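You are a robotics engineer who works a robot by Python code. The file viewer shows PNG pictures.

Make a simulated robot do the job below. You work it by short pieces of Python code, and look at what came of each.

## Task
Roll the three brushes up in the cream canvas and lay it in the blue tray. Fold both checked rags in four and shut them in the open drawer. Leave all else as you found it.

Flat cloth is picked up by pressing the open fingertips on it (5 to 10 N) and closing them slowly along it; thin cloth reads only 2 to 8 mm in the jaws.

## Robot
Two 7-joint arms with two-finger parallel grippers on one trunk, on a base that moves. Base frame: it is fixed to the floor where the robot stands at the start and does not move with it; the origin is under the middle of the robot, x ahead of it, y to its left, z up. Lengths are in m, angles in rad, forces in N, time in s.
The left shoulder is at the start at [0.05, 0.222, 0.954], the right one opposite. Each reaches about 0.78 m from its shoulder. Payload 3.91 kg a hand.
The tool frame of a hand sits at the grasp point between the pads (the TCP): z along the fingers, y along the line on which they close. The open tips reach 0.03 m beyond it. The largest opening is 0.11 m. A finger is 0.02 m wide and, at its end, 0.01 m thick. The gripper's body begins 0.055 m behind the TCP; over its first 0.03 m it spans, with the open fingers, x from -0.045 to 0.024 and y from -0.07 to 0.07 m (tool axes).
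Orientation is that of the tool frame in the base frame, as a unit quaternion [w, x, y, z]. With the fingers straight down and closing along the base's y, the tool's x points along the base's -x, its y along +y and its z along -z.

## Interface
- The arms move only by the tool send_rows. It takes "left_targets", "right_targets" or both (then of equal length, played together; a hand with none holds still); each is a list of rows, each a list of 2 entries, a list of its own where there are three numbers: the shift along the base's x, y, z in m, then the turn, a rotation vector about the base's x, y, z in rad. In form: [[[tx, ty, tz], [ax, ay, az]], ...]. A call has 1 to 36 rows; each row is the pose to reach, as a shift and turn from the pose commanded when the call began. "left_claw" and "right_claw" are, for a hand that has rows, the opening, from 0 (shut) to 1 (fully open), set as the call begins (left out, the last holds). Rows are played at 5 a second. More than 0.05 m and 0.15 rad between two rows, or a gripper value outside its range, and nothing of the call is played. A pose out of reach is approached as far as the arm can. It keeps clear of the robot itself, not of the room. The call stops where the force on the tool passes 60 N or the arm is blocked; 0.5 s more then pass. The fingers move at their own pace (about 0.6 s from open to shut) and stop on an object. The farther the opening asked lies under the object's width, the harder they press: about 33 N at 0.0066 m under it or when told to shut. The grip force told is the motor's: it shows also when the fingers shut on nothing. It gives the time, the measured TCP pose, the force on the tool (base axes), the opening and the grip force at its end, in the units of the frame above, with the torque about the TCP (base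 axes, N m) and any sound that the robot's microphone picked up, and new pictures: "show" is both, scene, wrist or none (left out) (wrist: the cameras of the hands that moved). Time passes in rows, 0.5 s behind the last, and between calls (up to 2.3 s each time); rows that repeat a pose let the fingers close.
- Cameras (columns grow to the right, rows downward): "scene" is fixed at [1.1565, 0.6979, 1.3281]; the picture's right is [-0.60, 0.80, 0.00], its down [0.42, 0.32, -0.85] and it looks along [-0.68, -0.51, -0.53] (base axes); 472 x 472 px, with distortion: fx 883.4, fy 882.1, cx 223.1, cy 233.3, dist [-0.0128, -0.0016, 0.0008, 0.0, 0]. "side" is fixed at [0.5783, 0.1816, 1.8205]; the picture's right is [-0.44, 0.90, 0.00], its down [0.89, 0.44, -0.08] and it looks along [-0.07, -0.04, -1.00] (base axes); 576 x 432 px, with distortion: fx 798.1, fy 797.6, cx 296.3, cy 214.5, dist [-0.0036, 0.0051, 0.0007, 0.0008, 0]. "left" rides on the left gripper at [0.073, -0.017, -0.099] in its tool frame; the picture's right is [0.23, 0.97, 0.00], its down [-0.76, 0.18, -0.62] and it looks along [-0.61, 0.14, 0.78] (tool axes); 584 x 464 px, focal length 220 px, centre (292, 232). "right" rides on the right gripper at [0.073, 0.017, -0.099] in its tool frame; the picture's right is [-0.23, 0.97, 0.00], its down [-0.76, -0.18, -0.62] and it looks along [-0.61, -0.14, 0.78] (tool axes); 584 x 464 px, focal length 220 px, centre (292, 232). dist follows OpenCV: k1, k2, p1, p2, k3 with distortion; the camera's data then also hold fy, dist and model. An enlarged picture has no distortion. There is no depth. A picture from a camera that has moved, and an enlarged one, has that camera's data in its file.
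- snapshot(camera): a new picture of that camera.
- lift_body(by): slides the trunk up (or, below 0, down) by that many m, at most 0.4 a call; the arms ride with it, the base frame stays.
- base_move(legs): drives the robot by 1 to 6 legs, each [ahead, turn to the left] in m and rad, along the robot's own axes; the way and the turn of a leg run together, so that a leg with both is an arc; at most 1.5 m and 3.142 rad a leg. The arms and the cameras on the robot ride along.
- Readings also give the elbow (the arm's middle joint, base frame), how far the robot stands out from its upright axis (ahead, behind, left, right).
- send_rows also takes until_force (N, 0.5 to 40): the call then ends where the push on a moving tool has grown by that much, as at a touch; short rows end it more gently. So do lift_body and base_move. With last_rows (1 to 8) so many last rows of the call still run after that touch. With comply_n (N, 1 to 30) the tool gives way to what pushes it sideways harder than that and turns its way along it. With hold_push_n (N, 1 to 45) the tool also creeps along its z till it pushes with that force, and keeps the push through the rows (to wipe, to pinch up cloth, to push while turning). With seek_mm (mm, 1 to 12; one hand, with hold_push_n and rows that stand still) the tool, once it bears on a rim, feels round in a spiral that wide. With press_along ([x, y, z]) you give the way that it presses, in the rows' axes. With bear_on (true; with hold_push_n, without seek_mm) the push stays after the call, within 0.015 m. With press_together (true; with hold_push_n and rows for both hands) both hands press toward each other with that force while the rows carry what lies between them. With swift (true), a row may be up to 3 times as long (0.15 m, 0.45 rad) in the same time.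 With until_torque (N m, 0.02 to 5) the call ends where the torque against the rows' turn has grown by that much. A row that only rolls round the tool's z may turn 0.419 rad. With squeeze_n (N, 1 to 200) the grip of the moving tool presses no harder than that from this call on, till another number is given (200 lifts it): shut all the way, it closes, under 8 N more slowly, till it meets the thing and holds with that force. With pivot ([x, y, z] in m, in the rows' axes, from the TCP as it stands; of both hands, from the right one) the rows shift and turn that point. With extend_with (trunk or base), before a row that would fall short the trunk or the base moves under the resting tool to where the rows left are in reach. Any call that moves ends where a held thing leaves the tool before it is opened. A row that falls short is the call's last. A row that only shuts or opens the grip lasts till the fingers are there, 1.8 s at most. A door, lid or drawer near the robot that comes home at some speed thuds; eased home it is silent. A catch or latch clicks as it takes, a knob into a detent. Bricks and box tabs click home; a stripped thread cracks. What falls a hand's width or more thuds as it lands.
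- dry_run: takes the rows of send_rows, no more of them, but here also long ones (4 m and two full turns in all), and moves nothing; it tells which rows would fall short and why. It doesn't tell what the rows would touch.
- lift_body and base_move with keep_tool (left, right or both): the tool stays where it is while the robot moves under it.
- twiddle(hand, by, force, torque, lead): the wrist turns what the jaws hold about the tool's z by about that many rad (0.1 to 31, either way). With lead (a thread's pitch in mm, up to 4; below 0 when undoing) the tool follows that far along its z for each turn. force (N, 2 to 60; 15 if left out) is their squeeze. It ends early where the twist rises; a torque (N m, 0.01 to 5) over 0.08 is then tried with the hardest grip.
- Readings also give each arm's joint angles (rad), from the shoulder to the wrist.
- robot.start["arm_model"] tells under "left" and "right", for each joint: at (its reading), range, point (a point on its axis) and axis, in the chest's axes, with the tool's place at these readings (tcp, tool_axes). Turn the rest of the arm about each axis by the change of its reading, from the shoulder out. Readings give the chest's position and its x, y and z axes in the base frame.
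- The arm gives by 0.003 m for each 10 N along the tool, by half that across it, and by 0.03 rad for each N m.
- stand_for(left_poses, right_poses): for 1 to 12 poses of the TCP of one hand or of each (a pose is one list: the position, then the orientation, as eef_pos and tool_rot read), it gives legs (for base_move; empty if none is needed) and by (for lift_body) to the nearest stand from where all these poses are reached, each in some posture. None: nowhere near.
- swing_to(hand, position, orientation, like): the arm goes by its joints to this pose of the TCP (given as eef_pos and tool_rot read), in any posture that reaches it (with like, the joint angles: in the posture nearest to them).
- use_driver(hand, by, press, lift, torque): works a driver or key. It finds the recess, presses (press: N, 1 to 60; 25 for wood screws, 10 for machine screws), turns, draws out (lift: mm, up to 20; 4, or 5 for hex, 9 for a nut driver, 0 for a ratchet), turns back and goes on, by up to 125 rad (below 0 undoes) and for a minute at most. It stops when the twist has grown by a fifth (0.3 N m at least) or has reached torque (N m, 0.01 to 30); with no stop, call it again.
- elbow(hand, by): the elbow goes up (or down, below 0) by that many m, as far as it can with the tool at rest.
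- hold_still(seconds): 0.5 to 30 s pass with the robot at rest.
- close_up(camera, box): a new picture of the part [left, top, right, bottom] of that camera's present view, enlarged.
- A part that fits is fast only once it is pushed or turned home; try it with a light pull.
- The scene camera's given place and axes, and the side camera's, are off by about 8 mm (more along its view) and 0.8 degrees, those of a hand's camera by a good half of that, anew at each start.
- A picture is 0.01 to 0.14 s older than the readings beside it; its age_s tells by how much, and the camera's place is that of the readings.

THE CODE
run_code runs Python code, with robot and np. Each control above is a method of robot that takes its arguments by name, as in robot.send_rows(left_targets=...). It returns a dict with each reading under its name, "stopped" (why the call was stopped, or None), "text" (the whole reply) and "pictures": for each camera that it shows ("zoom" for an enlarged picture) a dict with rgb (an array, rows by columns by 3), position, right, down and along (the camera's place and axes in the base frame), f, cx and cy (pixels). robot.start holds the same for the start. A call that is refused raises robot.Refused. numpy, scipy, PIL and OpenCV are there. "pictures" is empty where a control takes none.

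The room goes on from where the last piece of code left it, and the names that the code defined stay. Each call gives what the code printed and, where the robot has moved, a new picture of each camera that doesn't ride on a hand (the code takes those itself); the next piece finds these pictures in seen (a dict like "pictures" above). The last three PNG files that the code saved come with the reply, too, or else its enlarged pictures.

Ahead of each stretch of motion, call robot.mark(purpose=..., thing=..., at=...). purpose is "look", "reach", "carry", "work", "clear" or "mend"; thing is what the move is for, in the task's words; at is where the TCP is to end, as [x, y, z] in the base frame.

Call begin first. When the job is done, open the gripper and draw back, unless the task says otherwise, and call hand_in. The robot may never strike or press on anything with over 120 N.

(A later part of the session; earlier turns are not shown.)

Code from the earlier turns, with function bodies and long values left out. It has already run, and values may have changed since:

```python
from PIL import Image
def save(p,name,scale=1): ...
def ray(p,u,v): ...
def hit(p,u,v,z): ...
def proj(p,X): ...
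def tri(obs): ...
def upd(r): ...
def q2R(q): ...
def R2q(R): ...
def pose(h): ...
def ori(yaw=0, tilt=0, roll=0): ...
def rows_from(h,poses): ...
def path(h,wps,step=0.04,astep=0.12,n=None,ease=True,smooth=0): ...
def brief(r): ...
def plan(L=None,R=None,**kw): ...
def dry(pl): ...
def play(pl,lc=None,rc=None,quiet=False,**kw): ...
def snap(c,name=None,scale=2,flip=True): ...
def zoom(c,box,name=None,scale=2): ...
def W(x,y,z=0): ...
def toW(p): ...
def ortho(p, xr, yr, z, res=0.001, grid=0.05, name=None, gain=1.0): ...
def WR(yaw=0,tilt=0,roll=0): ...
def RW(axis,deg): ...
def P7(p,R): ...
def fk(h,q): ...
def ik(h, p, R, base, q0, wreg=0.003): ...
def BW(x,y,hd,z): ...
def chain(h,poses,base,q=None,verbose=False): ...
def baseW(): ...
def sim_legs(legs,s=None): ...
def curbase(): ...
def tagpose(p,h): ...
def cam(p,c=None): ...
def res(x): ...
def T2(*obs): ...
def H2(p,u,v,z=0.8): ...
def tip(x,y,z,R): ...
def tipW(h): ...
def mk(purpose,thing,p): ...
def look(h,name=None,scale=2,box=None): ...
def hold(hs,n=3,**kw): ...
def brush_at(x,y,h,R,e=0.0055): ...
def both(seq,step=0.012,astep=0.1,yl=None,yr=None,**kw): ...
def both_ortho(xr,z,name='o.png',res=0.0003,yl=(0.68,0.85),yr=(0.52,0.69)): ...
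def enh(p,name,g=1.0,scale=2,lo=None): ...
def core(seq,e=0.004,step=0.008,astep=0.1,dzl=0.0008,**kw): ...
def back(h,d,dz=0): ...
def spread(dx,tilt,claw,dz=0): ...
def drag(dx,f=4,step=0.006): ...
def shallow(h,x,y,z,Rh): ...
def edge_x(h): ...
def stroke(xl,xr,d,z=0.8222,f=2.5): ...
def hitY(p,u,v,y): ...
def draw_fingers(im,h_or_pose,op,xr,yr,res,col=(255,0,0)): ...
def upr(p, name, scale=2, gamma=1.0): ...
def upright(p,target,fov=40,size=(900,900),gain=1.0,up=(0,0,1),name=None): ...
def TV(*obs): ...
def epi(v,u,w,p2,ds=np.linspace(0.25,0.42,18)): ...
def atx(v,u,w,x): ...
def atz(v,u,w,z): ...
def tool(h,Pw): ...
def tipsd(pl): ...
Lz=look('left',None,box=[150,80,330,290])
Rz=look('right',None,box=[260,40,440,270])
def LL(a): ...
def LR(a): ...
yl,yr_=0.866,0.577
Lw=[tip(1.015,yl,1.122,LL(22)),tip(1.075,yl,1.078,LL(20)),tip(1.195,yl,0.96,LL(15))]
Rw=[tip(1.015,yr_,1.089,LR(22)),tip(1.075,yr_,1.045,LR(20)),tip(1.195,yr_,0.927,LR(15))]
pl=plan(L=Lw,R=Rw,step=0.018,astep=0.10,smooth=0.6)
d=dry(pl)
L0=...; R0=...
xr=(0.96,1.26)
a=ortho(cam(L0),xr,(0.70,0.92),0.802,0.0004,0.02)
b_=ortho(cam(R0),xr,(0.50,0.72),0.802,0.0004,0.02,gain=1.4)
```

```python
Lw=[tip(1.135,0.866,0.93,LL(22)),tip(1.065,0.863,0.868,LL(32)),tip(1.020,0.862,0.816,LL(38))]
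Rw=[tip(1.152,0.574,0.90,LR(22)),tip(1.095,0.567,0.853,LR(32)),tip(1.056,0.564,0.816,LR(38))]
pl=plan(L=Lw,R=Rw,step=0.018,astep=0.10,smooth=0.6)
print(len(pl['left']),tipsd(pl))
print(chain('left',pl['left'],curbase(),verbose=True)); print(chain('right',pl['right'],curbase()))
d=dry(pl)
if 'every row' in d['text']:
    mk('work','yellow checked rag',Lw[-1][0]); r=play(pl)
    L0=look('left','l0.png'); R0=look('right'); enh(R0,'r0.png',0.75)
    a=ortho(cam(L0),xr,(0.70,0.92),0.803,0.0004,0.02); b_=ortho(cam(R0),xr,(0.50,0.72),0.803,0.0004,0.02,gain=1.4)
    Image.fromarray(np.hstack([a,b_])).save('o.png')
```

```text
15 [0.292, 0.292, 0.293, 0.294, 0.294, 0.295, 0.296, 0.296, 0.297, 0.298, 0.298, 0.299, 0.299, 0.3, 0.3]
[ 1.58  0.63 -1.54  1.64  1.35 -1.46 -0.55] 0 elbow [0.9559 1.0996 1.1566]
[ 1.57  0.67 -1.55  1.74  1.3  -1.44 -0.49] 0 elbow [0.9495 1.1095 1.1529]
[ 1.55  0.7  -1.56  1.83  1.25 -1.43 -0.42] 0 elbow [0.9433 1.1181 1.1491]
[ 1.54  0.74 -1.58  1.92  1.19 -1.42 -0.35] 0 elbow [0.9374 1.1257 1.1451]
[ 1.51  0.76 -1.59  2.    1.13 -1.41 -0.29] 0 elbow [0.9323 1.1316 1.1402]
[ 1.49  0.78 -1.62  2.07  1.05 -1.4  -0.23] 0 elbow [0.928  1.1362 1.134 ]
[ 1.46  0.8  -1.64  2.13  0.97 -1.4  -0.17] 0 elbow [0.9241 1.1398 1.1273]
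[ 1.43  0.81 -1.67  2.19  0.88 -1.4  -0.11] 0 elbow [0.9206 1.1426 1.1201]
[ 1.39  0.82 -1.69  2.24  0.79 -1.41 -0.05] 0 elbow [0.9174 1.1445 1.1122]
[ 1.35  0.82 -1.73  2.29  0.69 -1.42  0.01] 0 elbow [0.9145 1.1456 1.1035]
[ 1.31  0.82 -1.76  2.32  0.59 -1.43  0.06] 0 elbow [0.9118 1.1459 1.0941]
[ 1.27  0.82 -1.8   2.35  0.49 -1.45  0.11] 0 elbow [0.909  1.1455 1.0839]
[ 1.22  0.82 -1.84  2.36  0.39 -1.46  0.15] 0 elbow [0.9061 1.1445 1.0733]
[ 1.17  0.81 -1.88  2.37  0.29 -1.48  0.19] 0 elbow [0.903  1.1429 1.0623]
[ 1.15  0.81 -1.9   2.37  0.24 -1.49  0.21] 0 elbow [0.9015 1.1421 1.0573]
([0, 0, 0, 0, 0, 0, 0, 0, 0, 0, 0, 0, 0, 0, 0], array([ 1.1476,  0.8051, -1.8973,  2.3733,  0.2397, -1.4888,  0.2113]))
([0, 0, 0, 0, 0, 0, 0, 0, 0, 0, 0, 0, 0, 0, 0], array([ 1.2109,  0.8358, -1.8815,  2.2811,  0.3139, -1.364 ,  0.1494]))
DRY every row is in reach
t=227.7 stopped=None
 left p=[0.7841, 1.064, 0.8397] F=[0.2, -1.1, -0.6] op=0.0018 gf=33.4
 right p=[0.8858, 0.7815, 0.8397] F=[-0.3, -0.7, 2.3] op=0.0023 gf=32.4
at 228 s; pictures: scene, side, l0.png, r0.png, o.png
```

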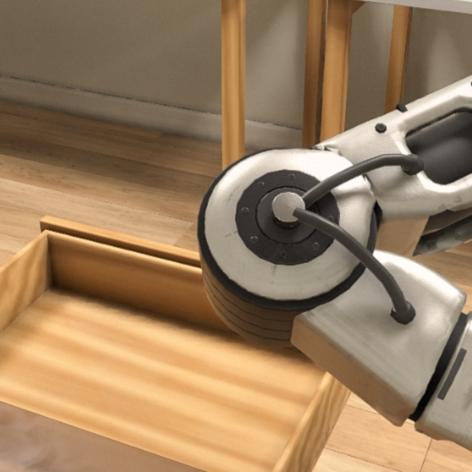

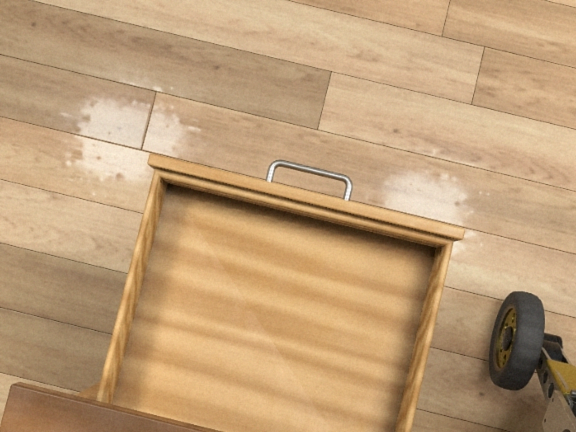

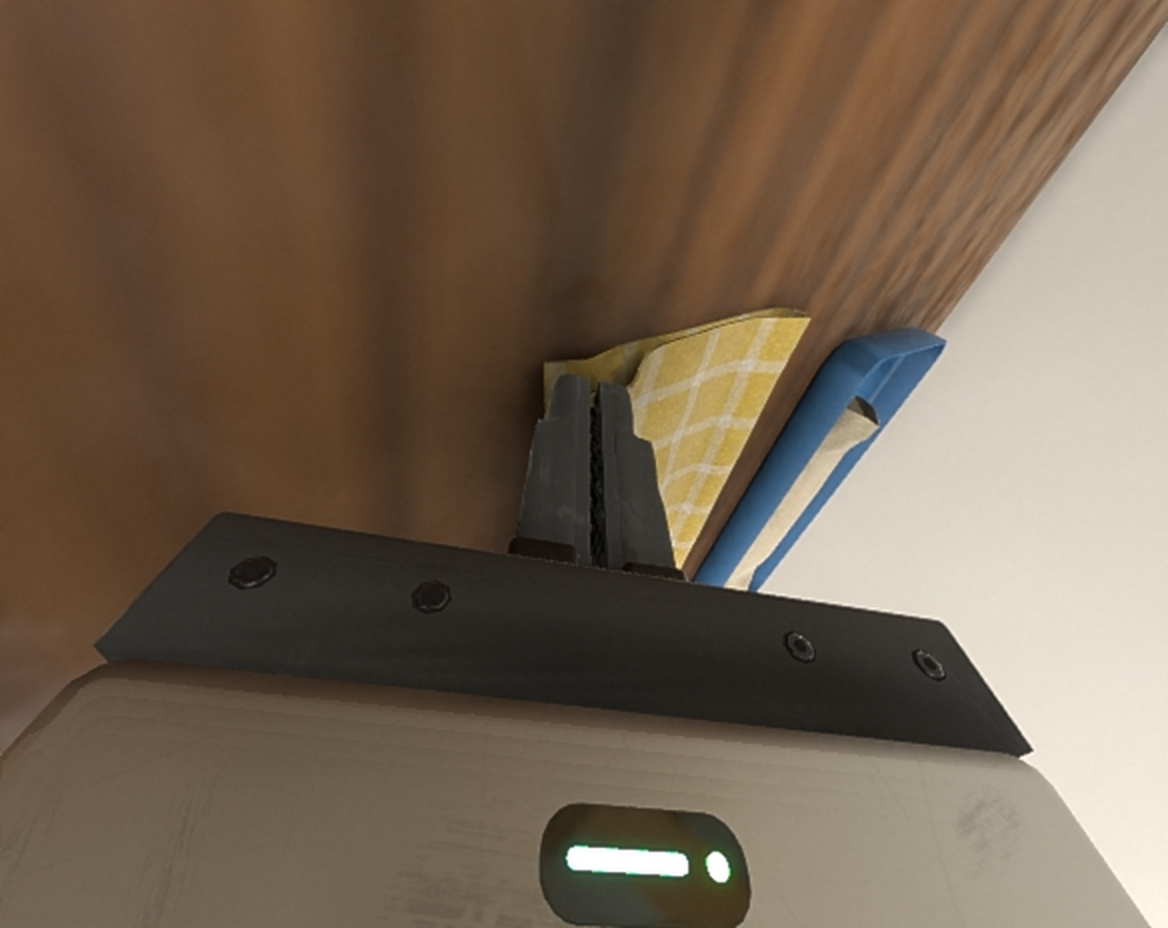

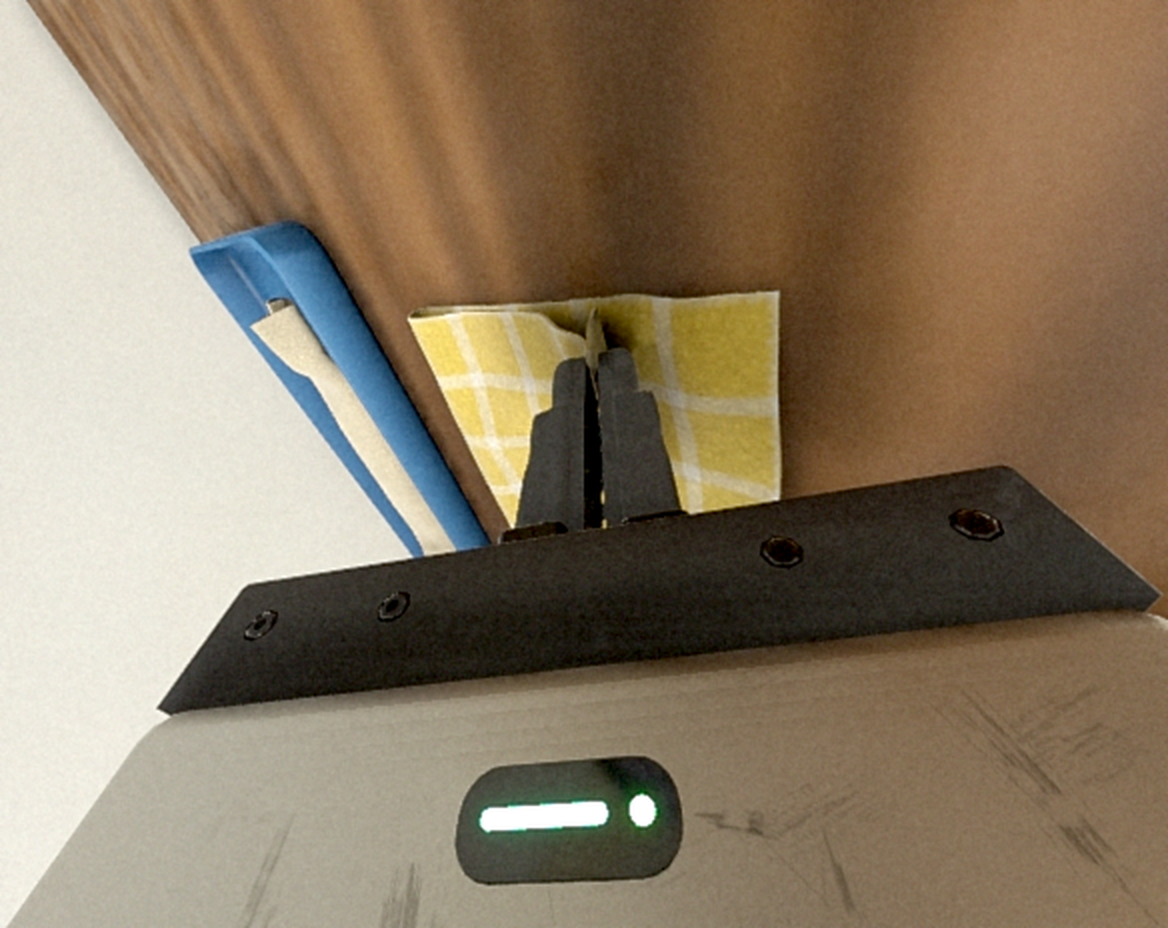

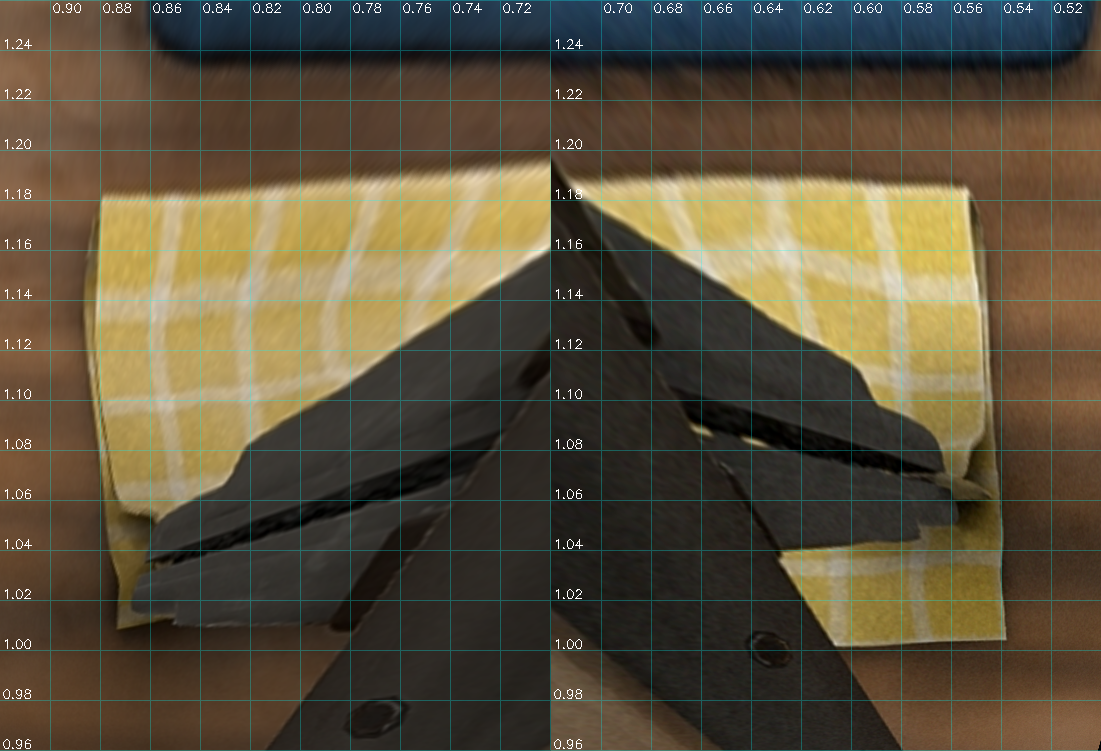

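```python
mk('clear','yellow checked rag',tip(1.035,0.57,0.88,LR(0))[0])
pl=plan(R=[tip(1.050,0.563,0.817,LR(-3))],step=0.02,astep=0.13)
r=play(pl,quiet=True)
pa=look('right',None,box=[220,110,400,270]); enh(pa,'r1.png',0.75)
bl=back('left',0.012,0.004)
pl={'left':[pose('left')]*1+path('left',[bl],n=2,ease=False),'right':[pose('right')]+path('right',[tip(1.046,0.563,0.822,LR(-3))],n=2,ease=False)}
r=play(pl,lc=0.016/0.11,rc=0.055/0.11,squeeze_n=200)
L0=look('left','l0.png',box=[220,110,440,290]); R0=look('right',None,box=[200,100,420,280]); enh(R0,'r0.png',0.75)
```

```text
t=231.1 stopped=None
 left p=[0.7776, 1.0623, 0.8532] F=[0.8, -1.2, -1.4] op=0.0158 gf=0.2
 right p=[0.895, 0.7825, 0.8512] F=[0.6, 0.6, -0.6] op=0.0551 gf=0.0
at 231 s; pictures: scene, side, r1.png, l0.png, r0.png
```

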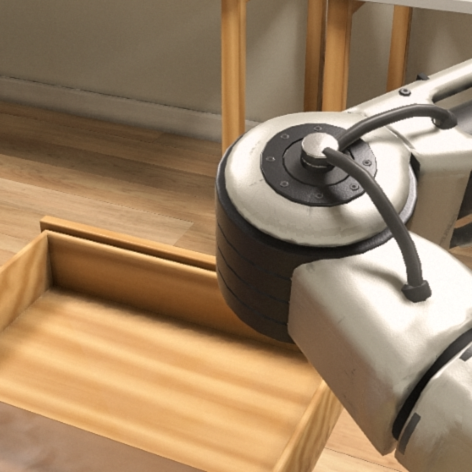

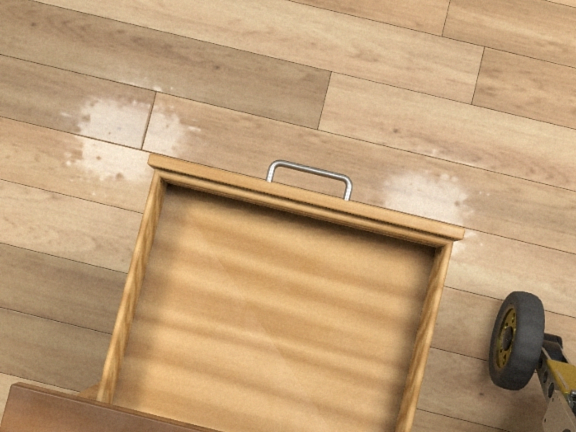

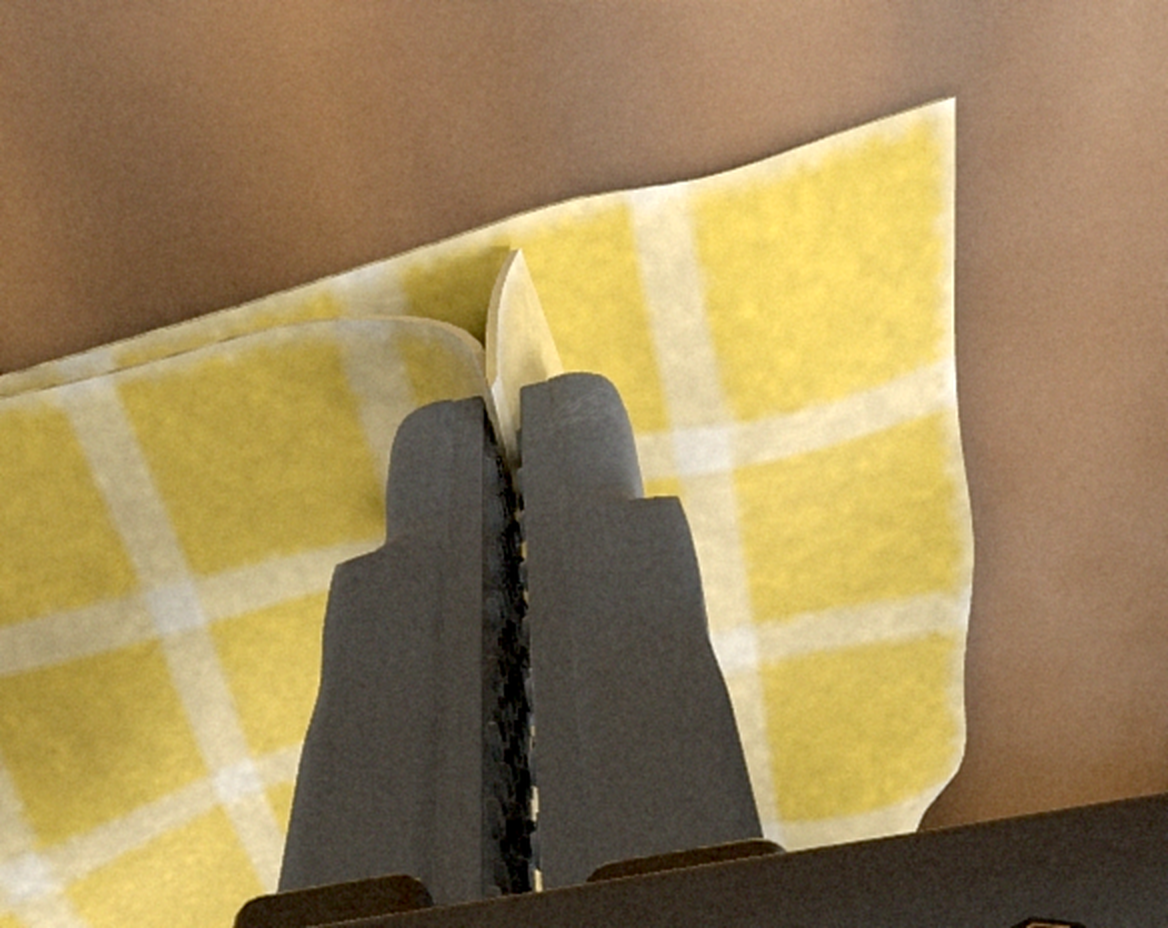

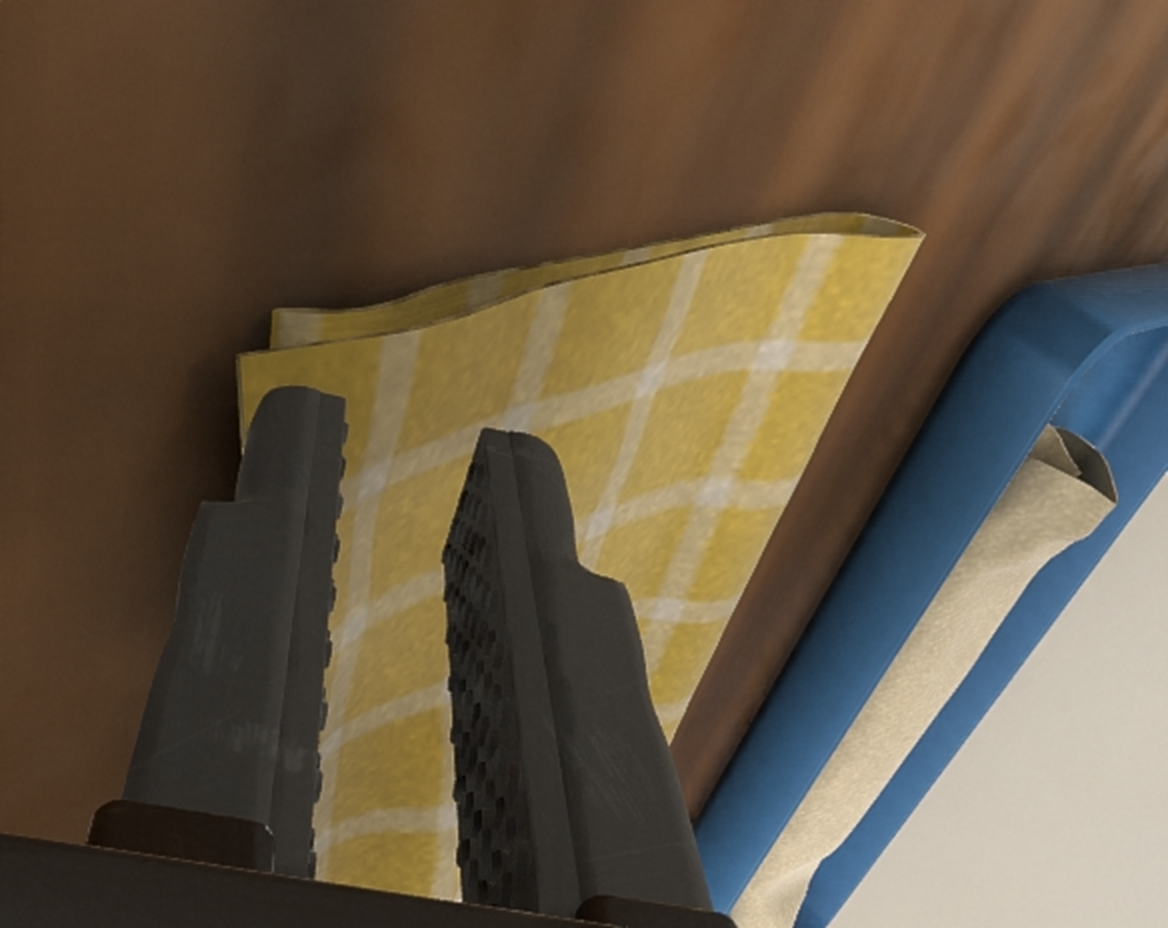

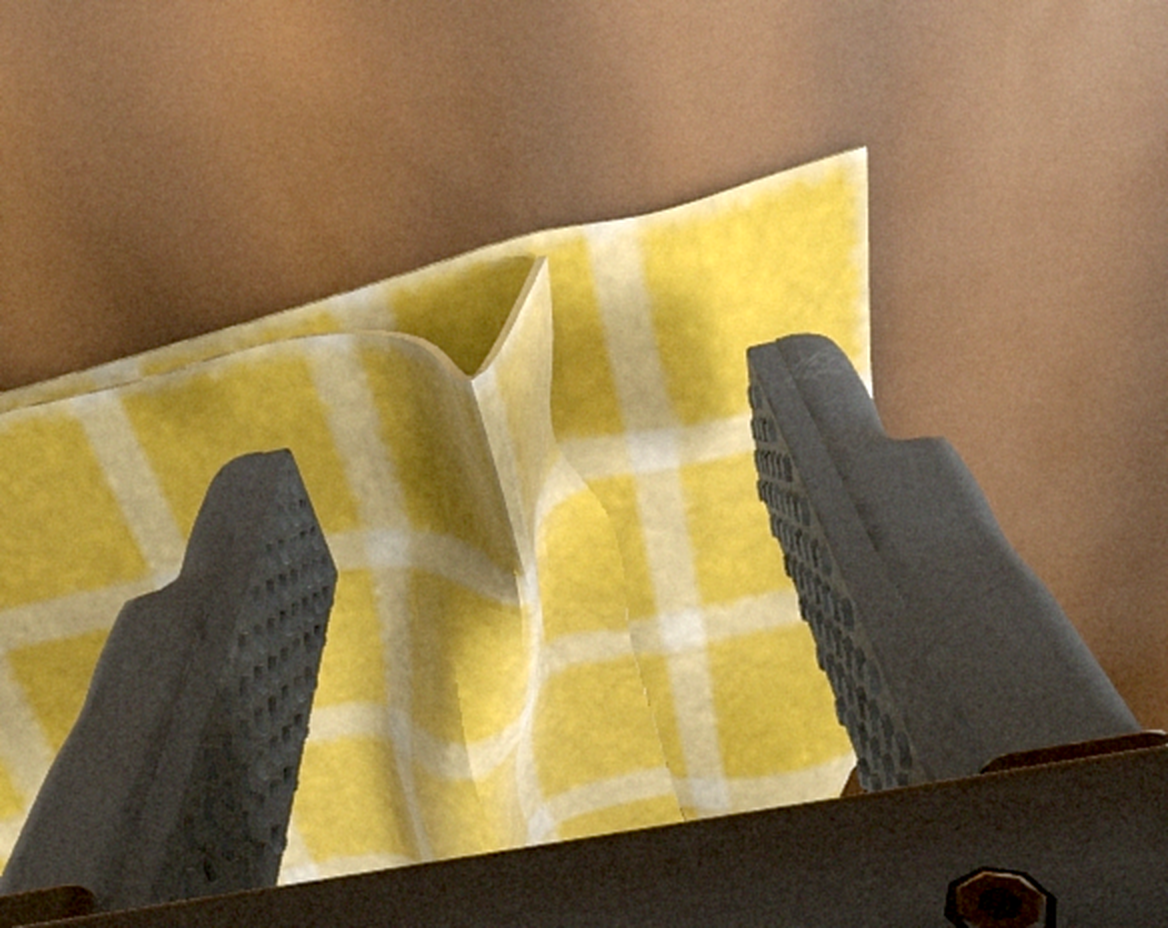

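```python
F=H2(R0,545,258,0.8035); print('foot',F)
for z in(0.815,0.82,0.825,0.83): 
    q=H2(R0,472,378,z); print('ridge',q,np.linalg.norm(q-F))
print('main edge',H2(R0,380,333,0.806),H2(R0,300,338,0.804),H2(R0,430,345,0.812))
print('bottom corner',H2(R0,866,147,0.802),'bottom side',H2(R0,540,232,0.802))
print('top edge',H2(R0,555,450,0.804),H2(R0,607,512,0.804),H2(R0,680,818,0.804))
print('left',H2(L0,236,354,0.805),H2(L0,272,308,0.802),H2(L0,922,235,0.808))
Lq=look('left','l0.png',box=[290,230,350,278])
```

```text
foot [1.0378 0.5426 0.8035]
ridge [1.0499 0.5511 0.815 ] 0.018710258920322072
ridge [1.0495 0.549  0.82  ] 0.021233486686220295
ridge [1.0492 0.5469 0.825 ] 0.02471179973909798
ridge [1.0488 0.5448 0.83  ] 0.028801216247576204
main edge [1.0606 0.5459 0.806 ] [1.0712 0.5447 0.804 ] [1.0541 0.5468 0.812 ]
bottom corner [0.9965 0.5396 0.802 ] bottom side [1.0377 0.5398 0.802 ]
top edge [1.0418 0.569  0.804 ] [1.0363 0.5808 0.804 ] [1.0339 0.6472 0.804 ]
left [1.0027 0.8693 0.805 ] [1.0094 0.8738 0.802 ] [1.1671 0.8803 0.808 ]
at 231 s; pictures: l0.png
```

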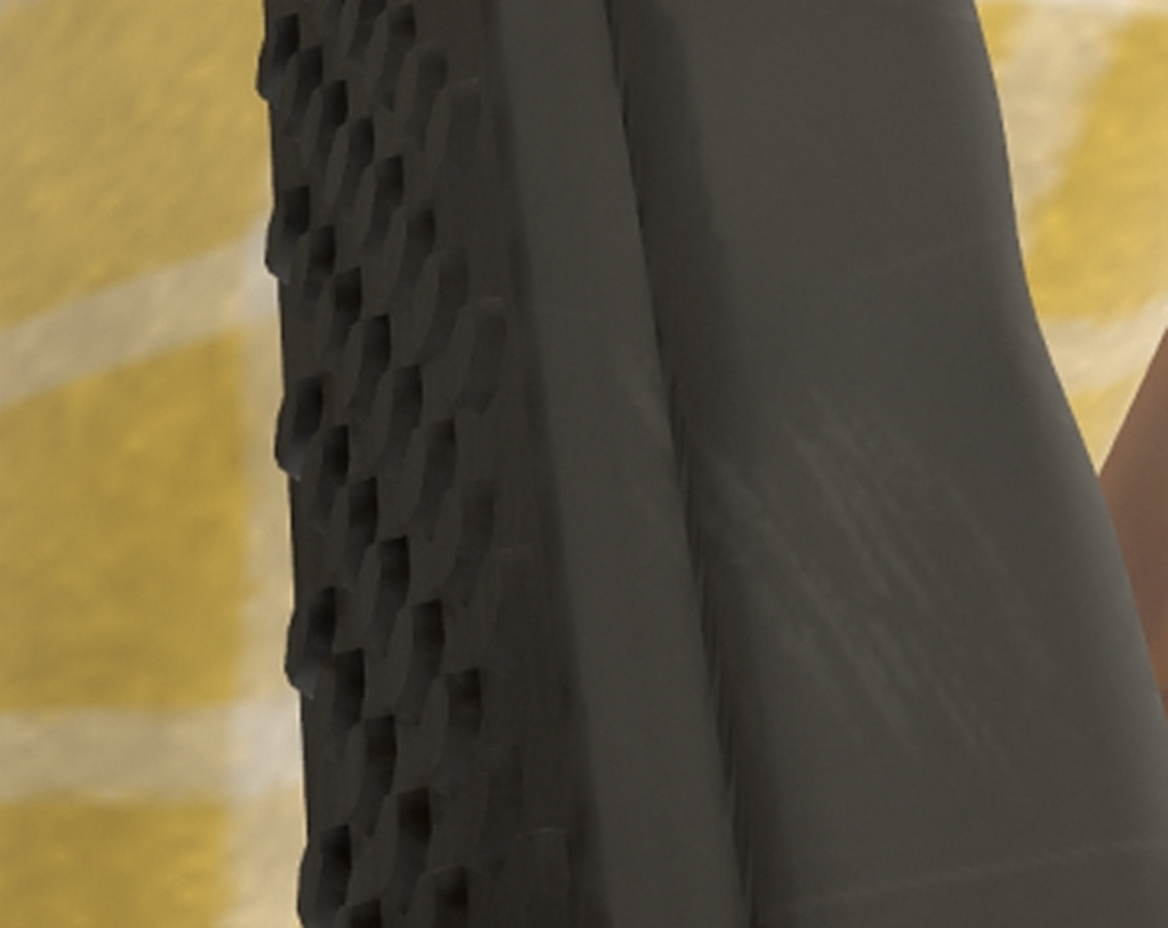

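```python
Rs=WR(90,25)
Rw=[tip(1.044,0.535,0.824,WR(90,10)),tip(1.020,0.522,0.814,WR(90,22)),tip(1.0165,0.528,0.8062,Rs)]
pl=plan(R=Rw,step=0.015,astep=0.1,smooth=0.5)
print(len(pl['right']),chain('right',pl['right'],curbase()))
mk('work','yellow checked rag',Rw[-1][0]); r=play(pl)
R0=look('right',None,box=[200,100,350,220]); enh(R0,'r0.png',0.75)
print(tipW('right'))
```

```text
7 ([0, 0, 0, 0, 0, 0, 0], array([ 1.2291,  1.1453, -1.6874,  1.9923,  1.5876, -0.9206, -0.8238]))
t=232.9 stopped=None
 left p=[0.7775, 1.0623, 0.8532] F=[1.1, -1.0, -1.3] op=0.0158 gf=0.0
 right p=[0.876, 0.7295, 0.8335] F=[-0.2, 1.1, 0.4] op=0.0551 gf=0.0
[1.0169 0.5283 0.8064]
at 233 s; pictures: scene, side, r0.png
```

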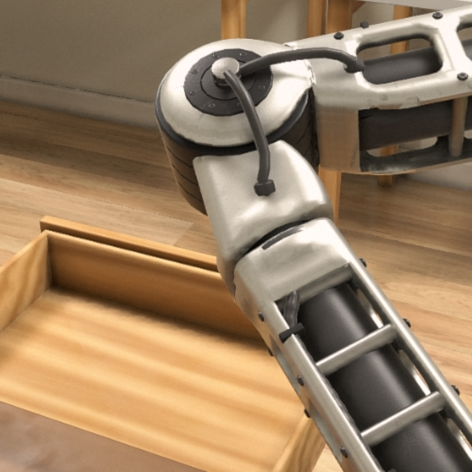

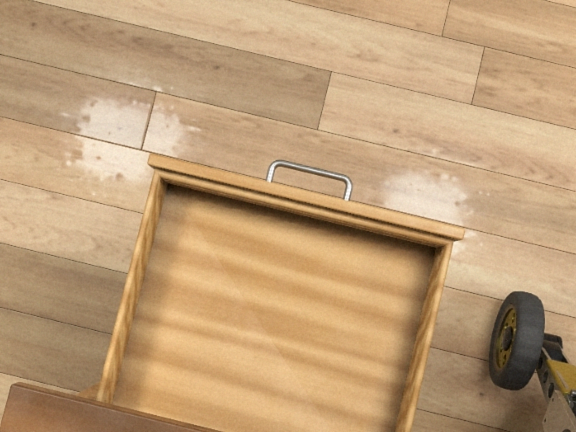

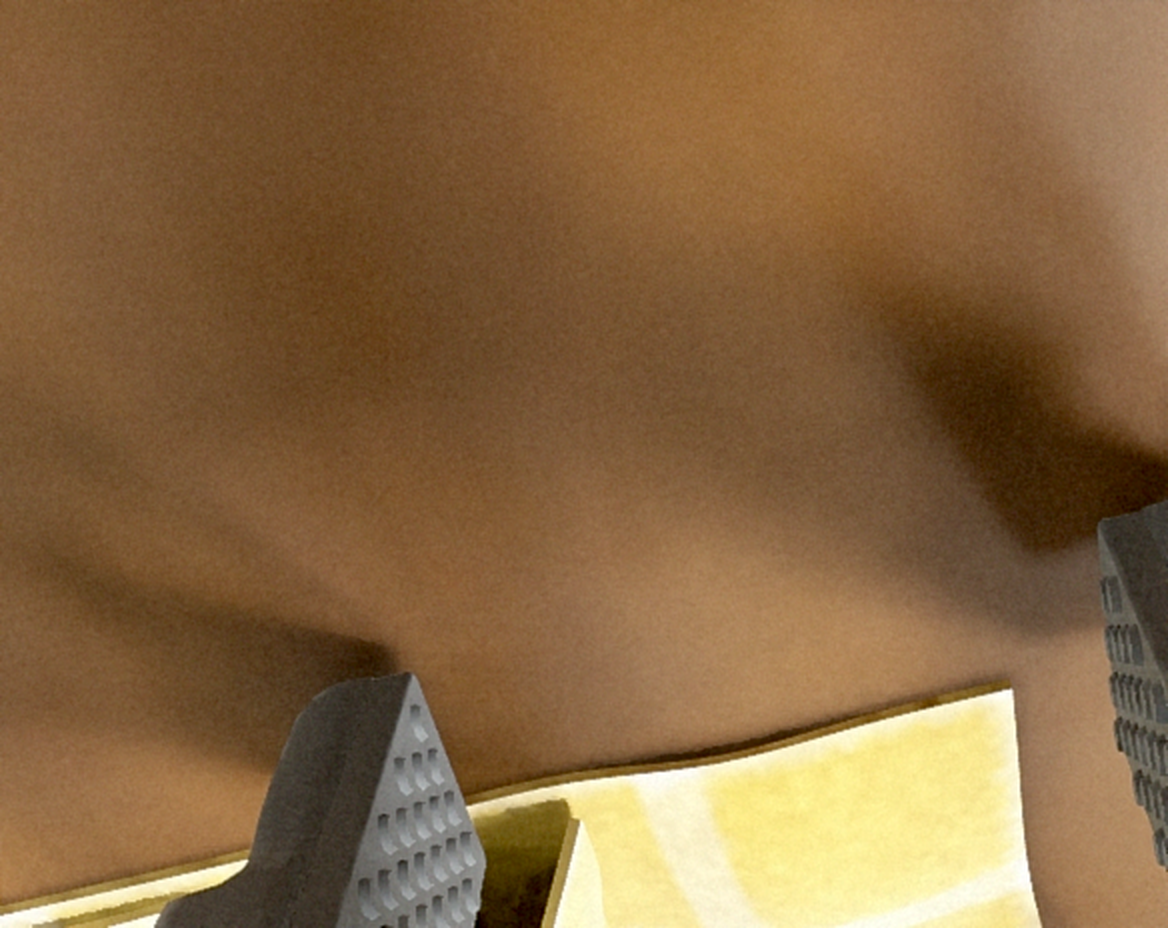

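```python
print(H2(R0,575,820,0.8035),H2(R0,1012,690,0.802))
Rw=[tip(1.0150,0.546,0.8066,Rs),tip(1.005,0.547,0.8066,Rs),tip(0.985,0.545,0.8075,Rs)]
pl=plan(R=Rw,step=0.007,astep=0.1)
mk('work','yellow checked rag',Rw[-1][0]); r=play(pl)
R0=look('right',None,box=[180,120,400,280]); enh(R0,'r0.png',0.8)
L0=look('left','l0.png',box=[220,110,440,290])
```

```text
[1.0383 0.5422 0.8035] [0.9965 0.5381 0.802 ]
t=234.9 stopped=None
 left p=[0.7775, 1.0623, 0.8532] F=[1.0, -1.1, -1.5] op=0.0158 gf=0.1
 right p=[0.8414, 0.7387, 0.8344] F=[-1.5, 0.3, 0.4] op=0.0551 gf=0.1
at 235 s; pictures: scene, side, r0.png, l0.png
```

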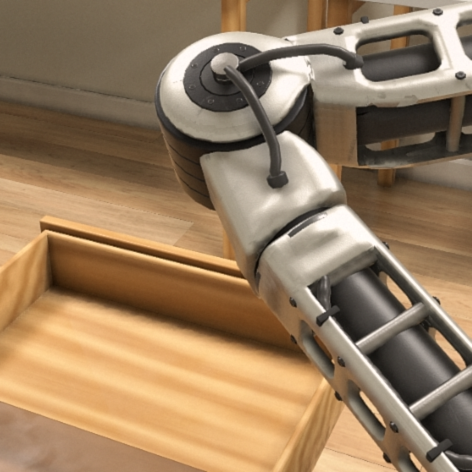

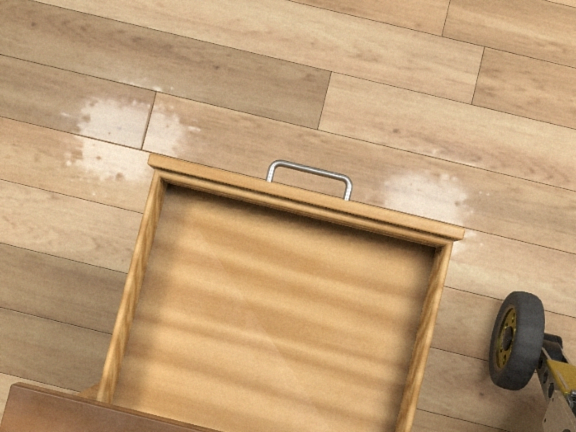

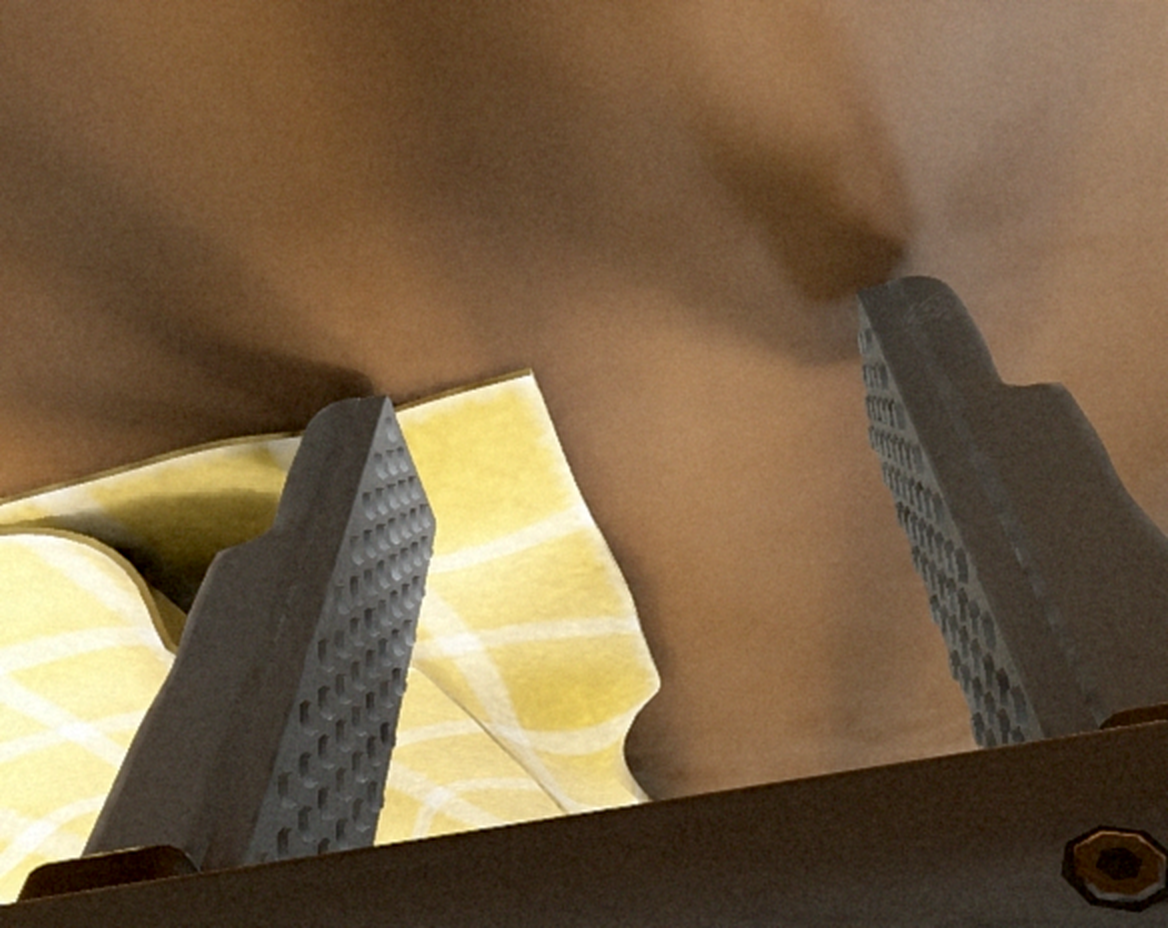

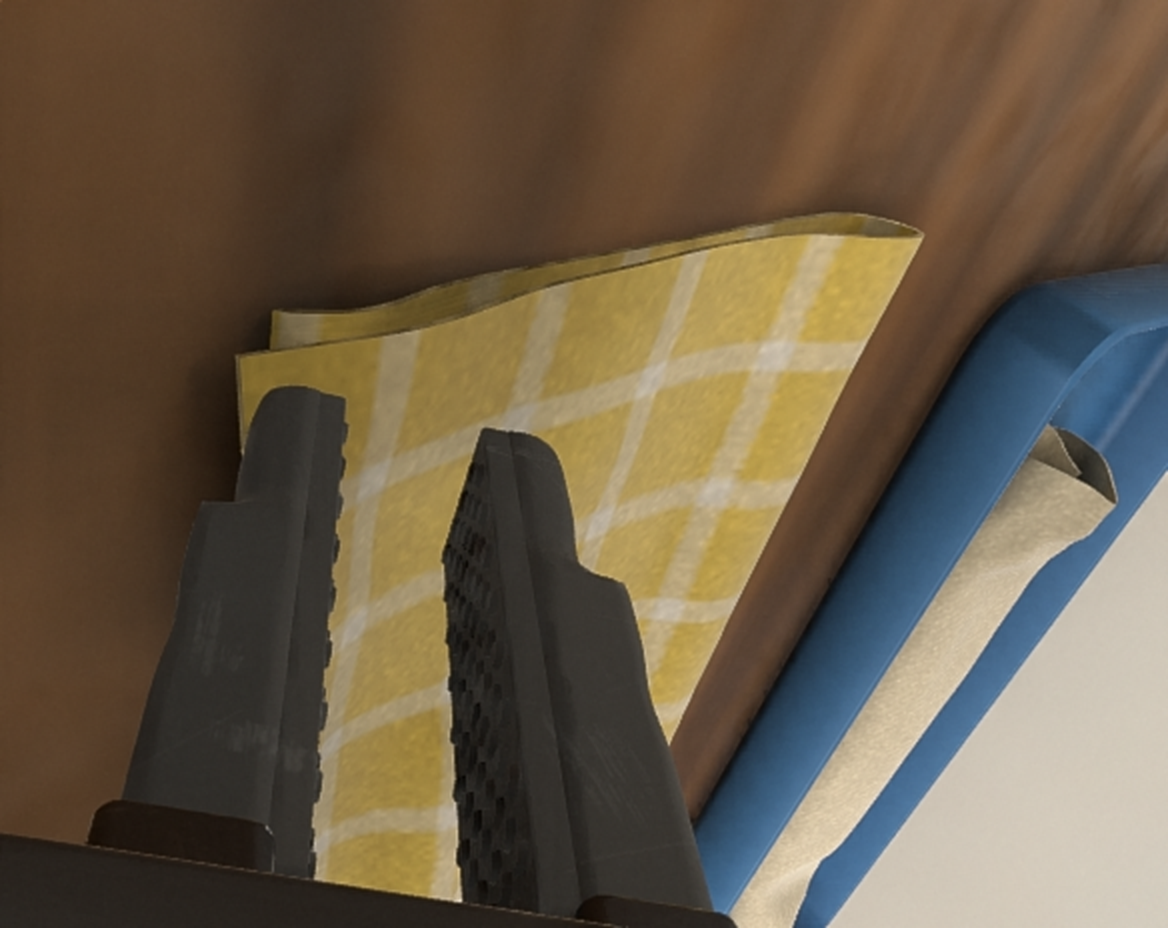

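```python
Rw=[tip(0.988,0.535,0.83,WR(88,22)),tip(1.01,0.545,0.88,WR(70,12))]
Lw=[tip(1.015,0.885,0.87,RW('y',-28)*WR(-90,8)),tip(1.05,0.90,0.95,RW('y',-10)*WR(-88,30))]
pl=plan(L=Lw,R=Rw,step=0.03,astep=0.11,smooth=0.6)
print(len(pl['left']),chain('left',pl['left'],curbase()),chain('right',pl['right'],curbase()))
mk('clear','yellow checked rag',Rw[-1][0]); r=play(pl)
R0=look('right',None,box=[150,80,400,290]); enh(R0,'r0.png',0.8)
L0=look('left','l0.png',box=[200,60,440,280])
xr=(0.96,1.22)
a=ortho(cam(L0),xr,(0.50,0.92),0.804,0.0004,0.02); b_=ortho(cam(R0),xr,(0.50,0.92),0.804,0.0004,0.02,gain=1.4)
Image.fromarray(np.vstack([a,b_])).save('o.png')
```

```text
8 ([0, 7, 3, 0, 0, 0, 0, 0], array([ 1.5157,  1.2609, -1.5669,  2.1349,  1.7561, -1.0263, -0.7736])) ([0, 0, 0, 0, 0, 0, 0, 0], array([ 1.432 ,  1.0591, -1.6346,  2.2169,  1.4165, -1.2557, -0.0568]))
t=237.0 stopped=None
 left p=[0.8142, 1.1255, 0.9755] F=[-1.8, 0.1, -0.2] op=0.0158 gf=0.0
 right p=[0.8616, 0.7505, 0.9103] F=[0.5, 0.5, 0.3] op=0.0551 gf=0.1
at 237 s; pictures: scene, side, r0.png, l0.png, o.png
```

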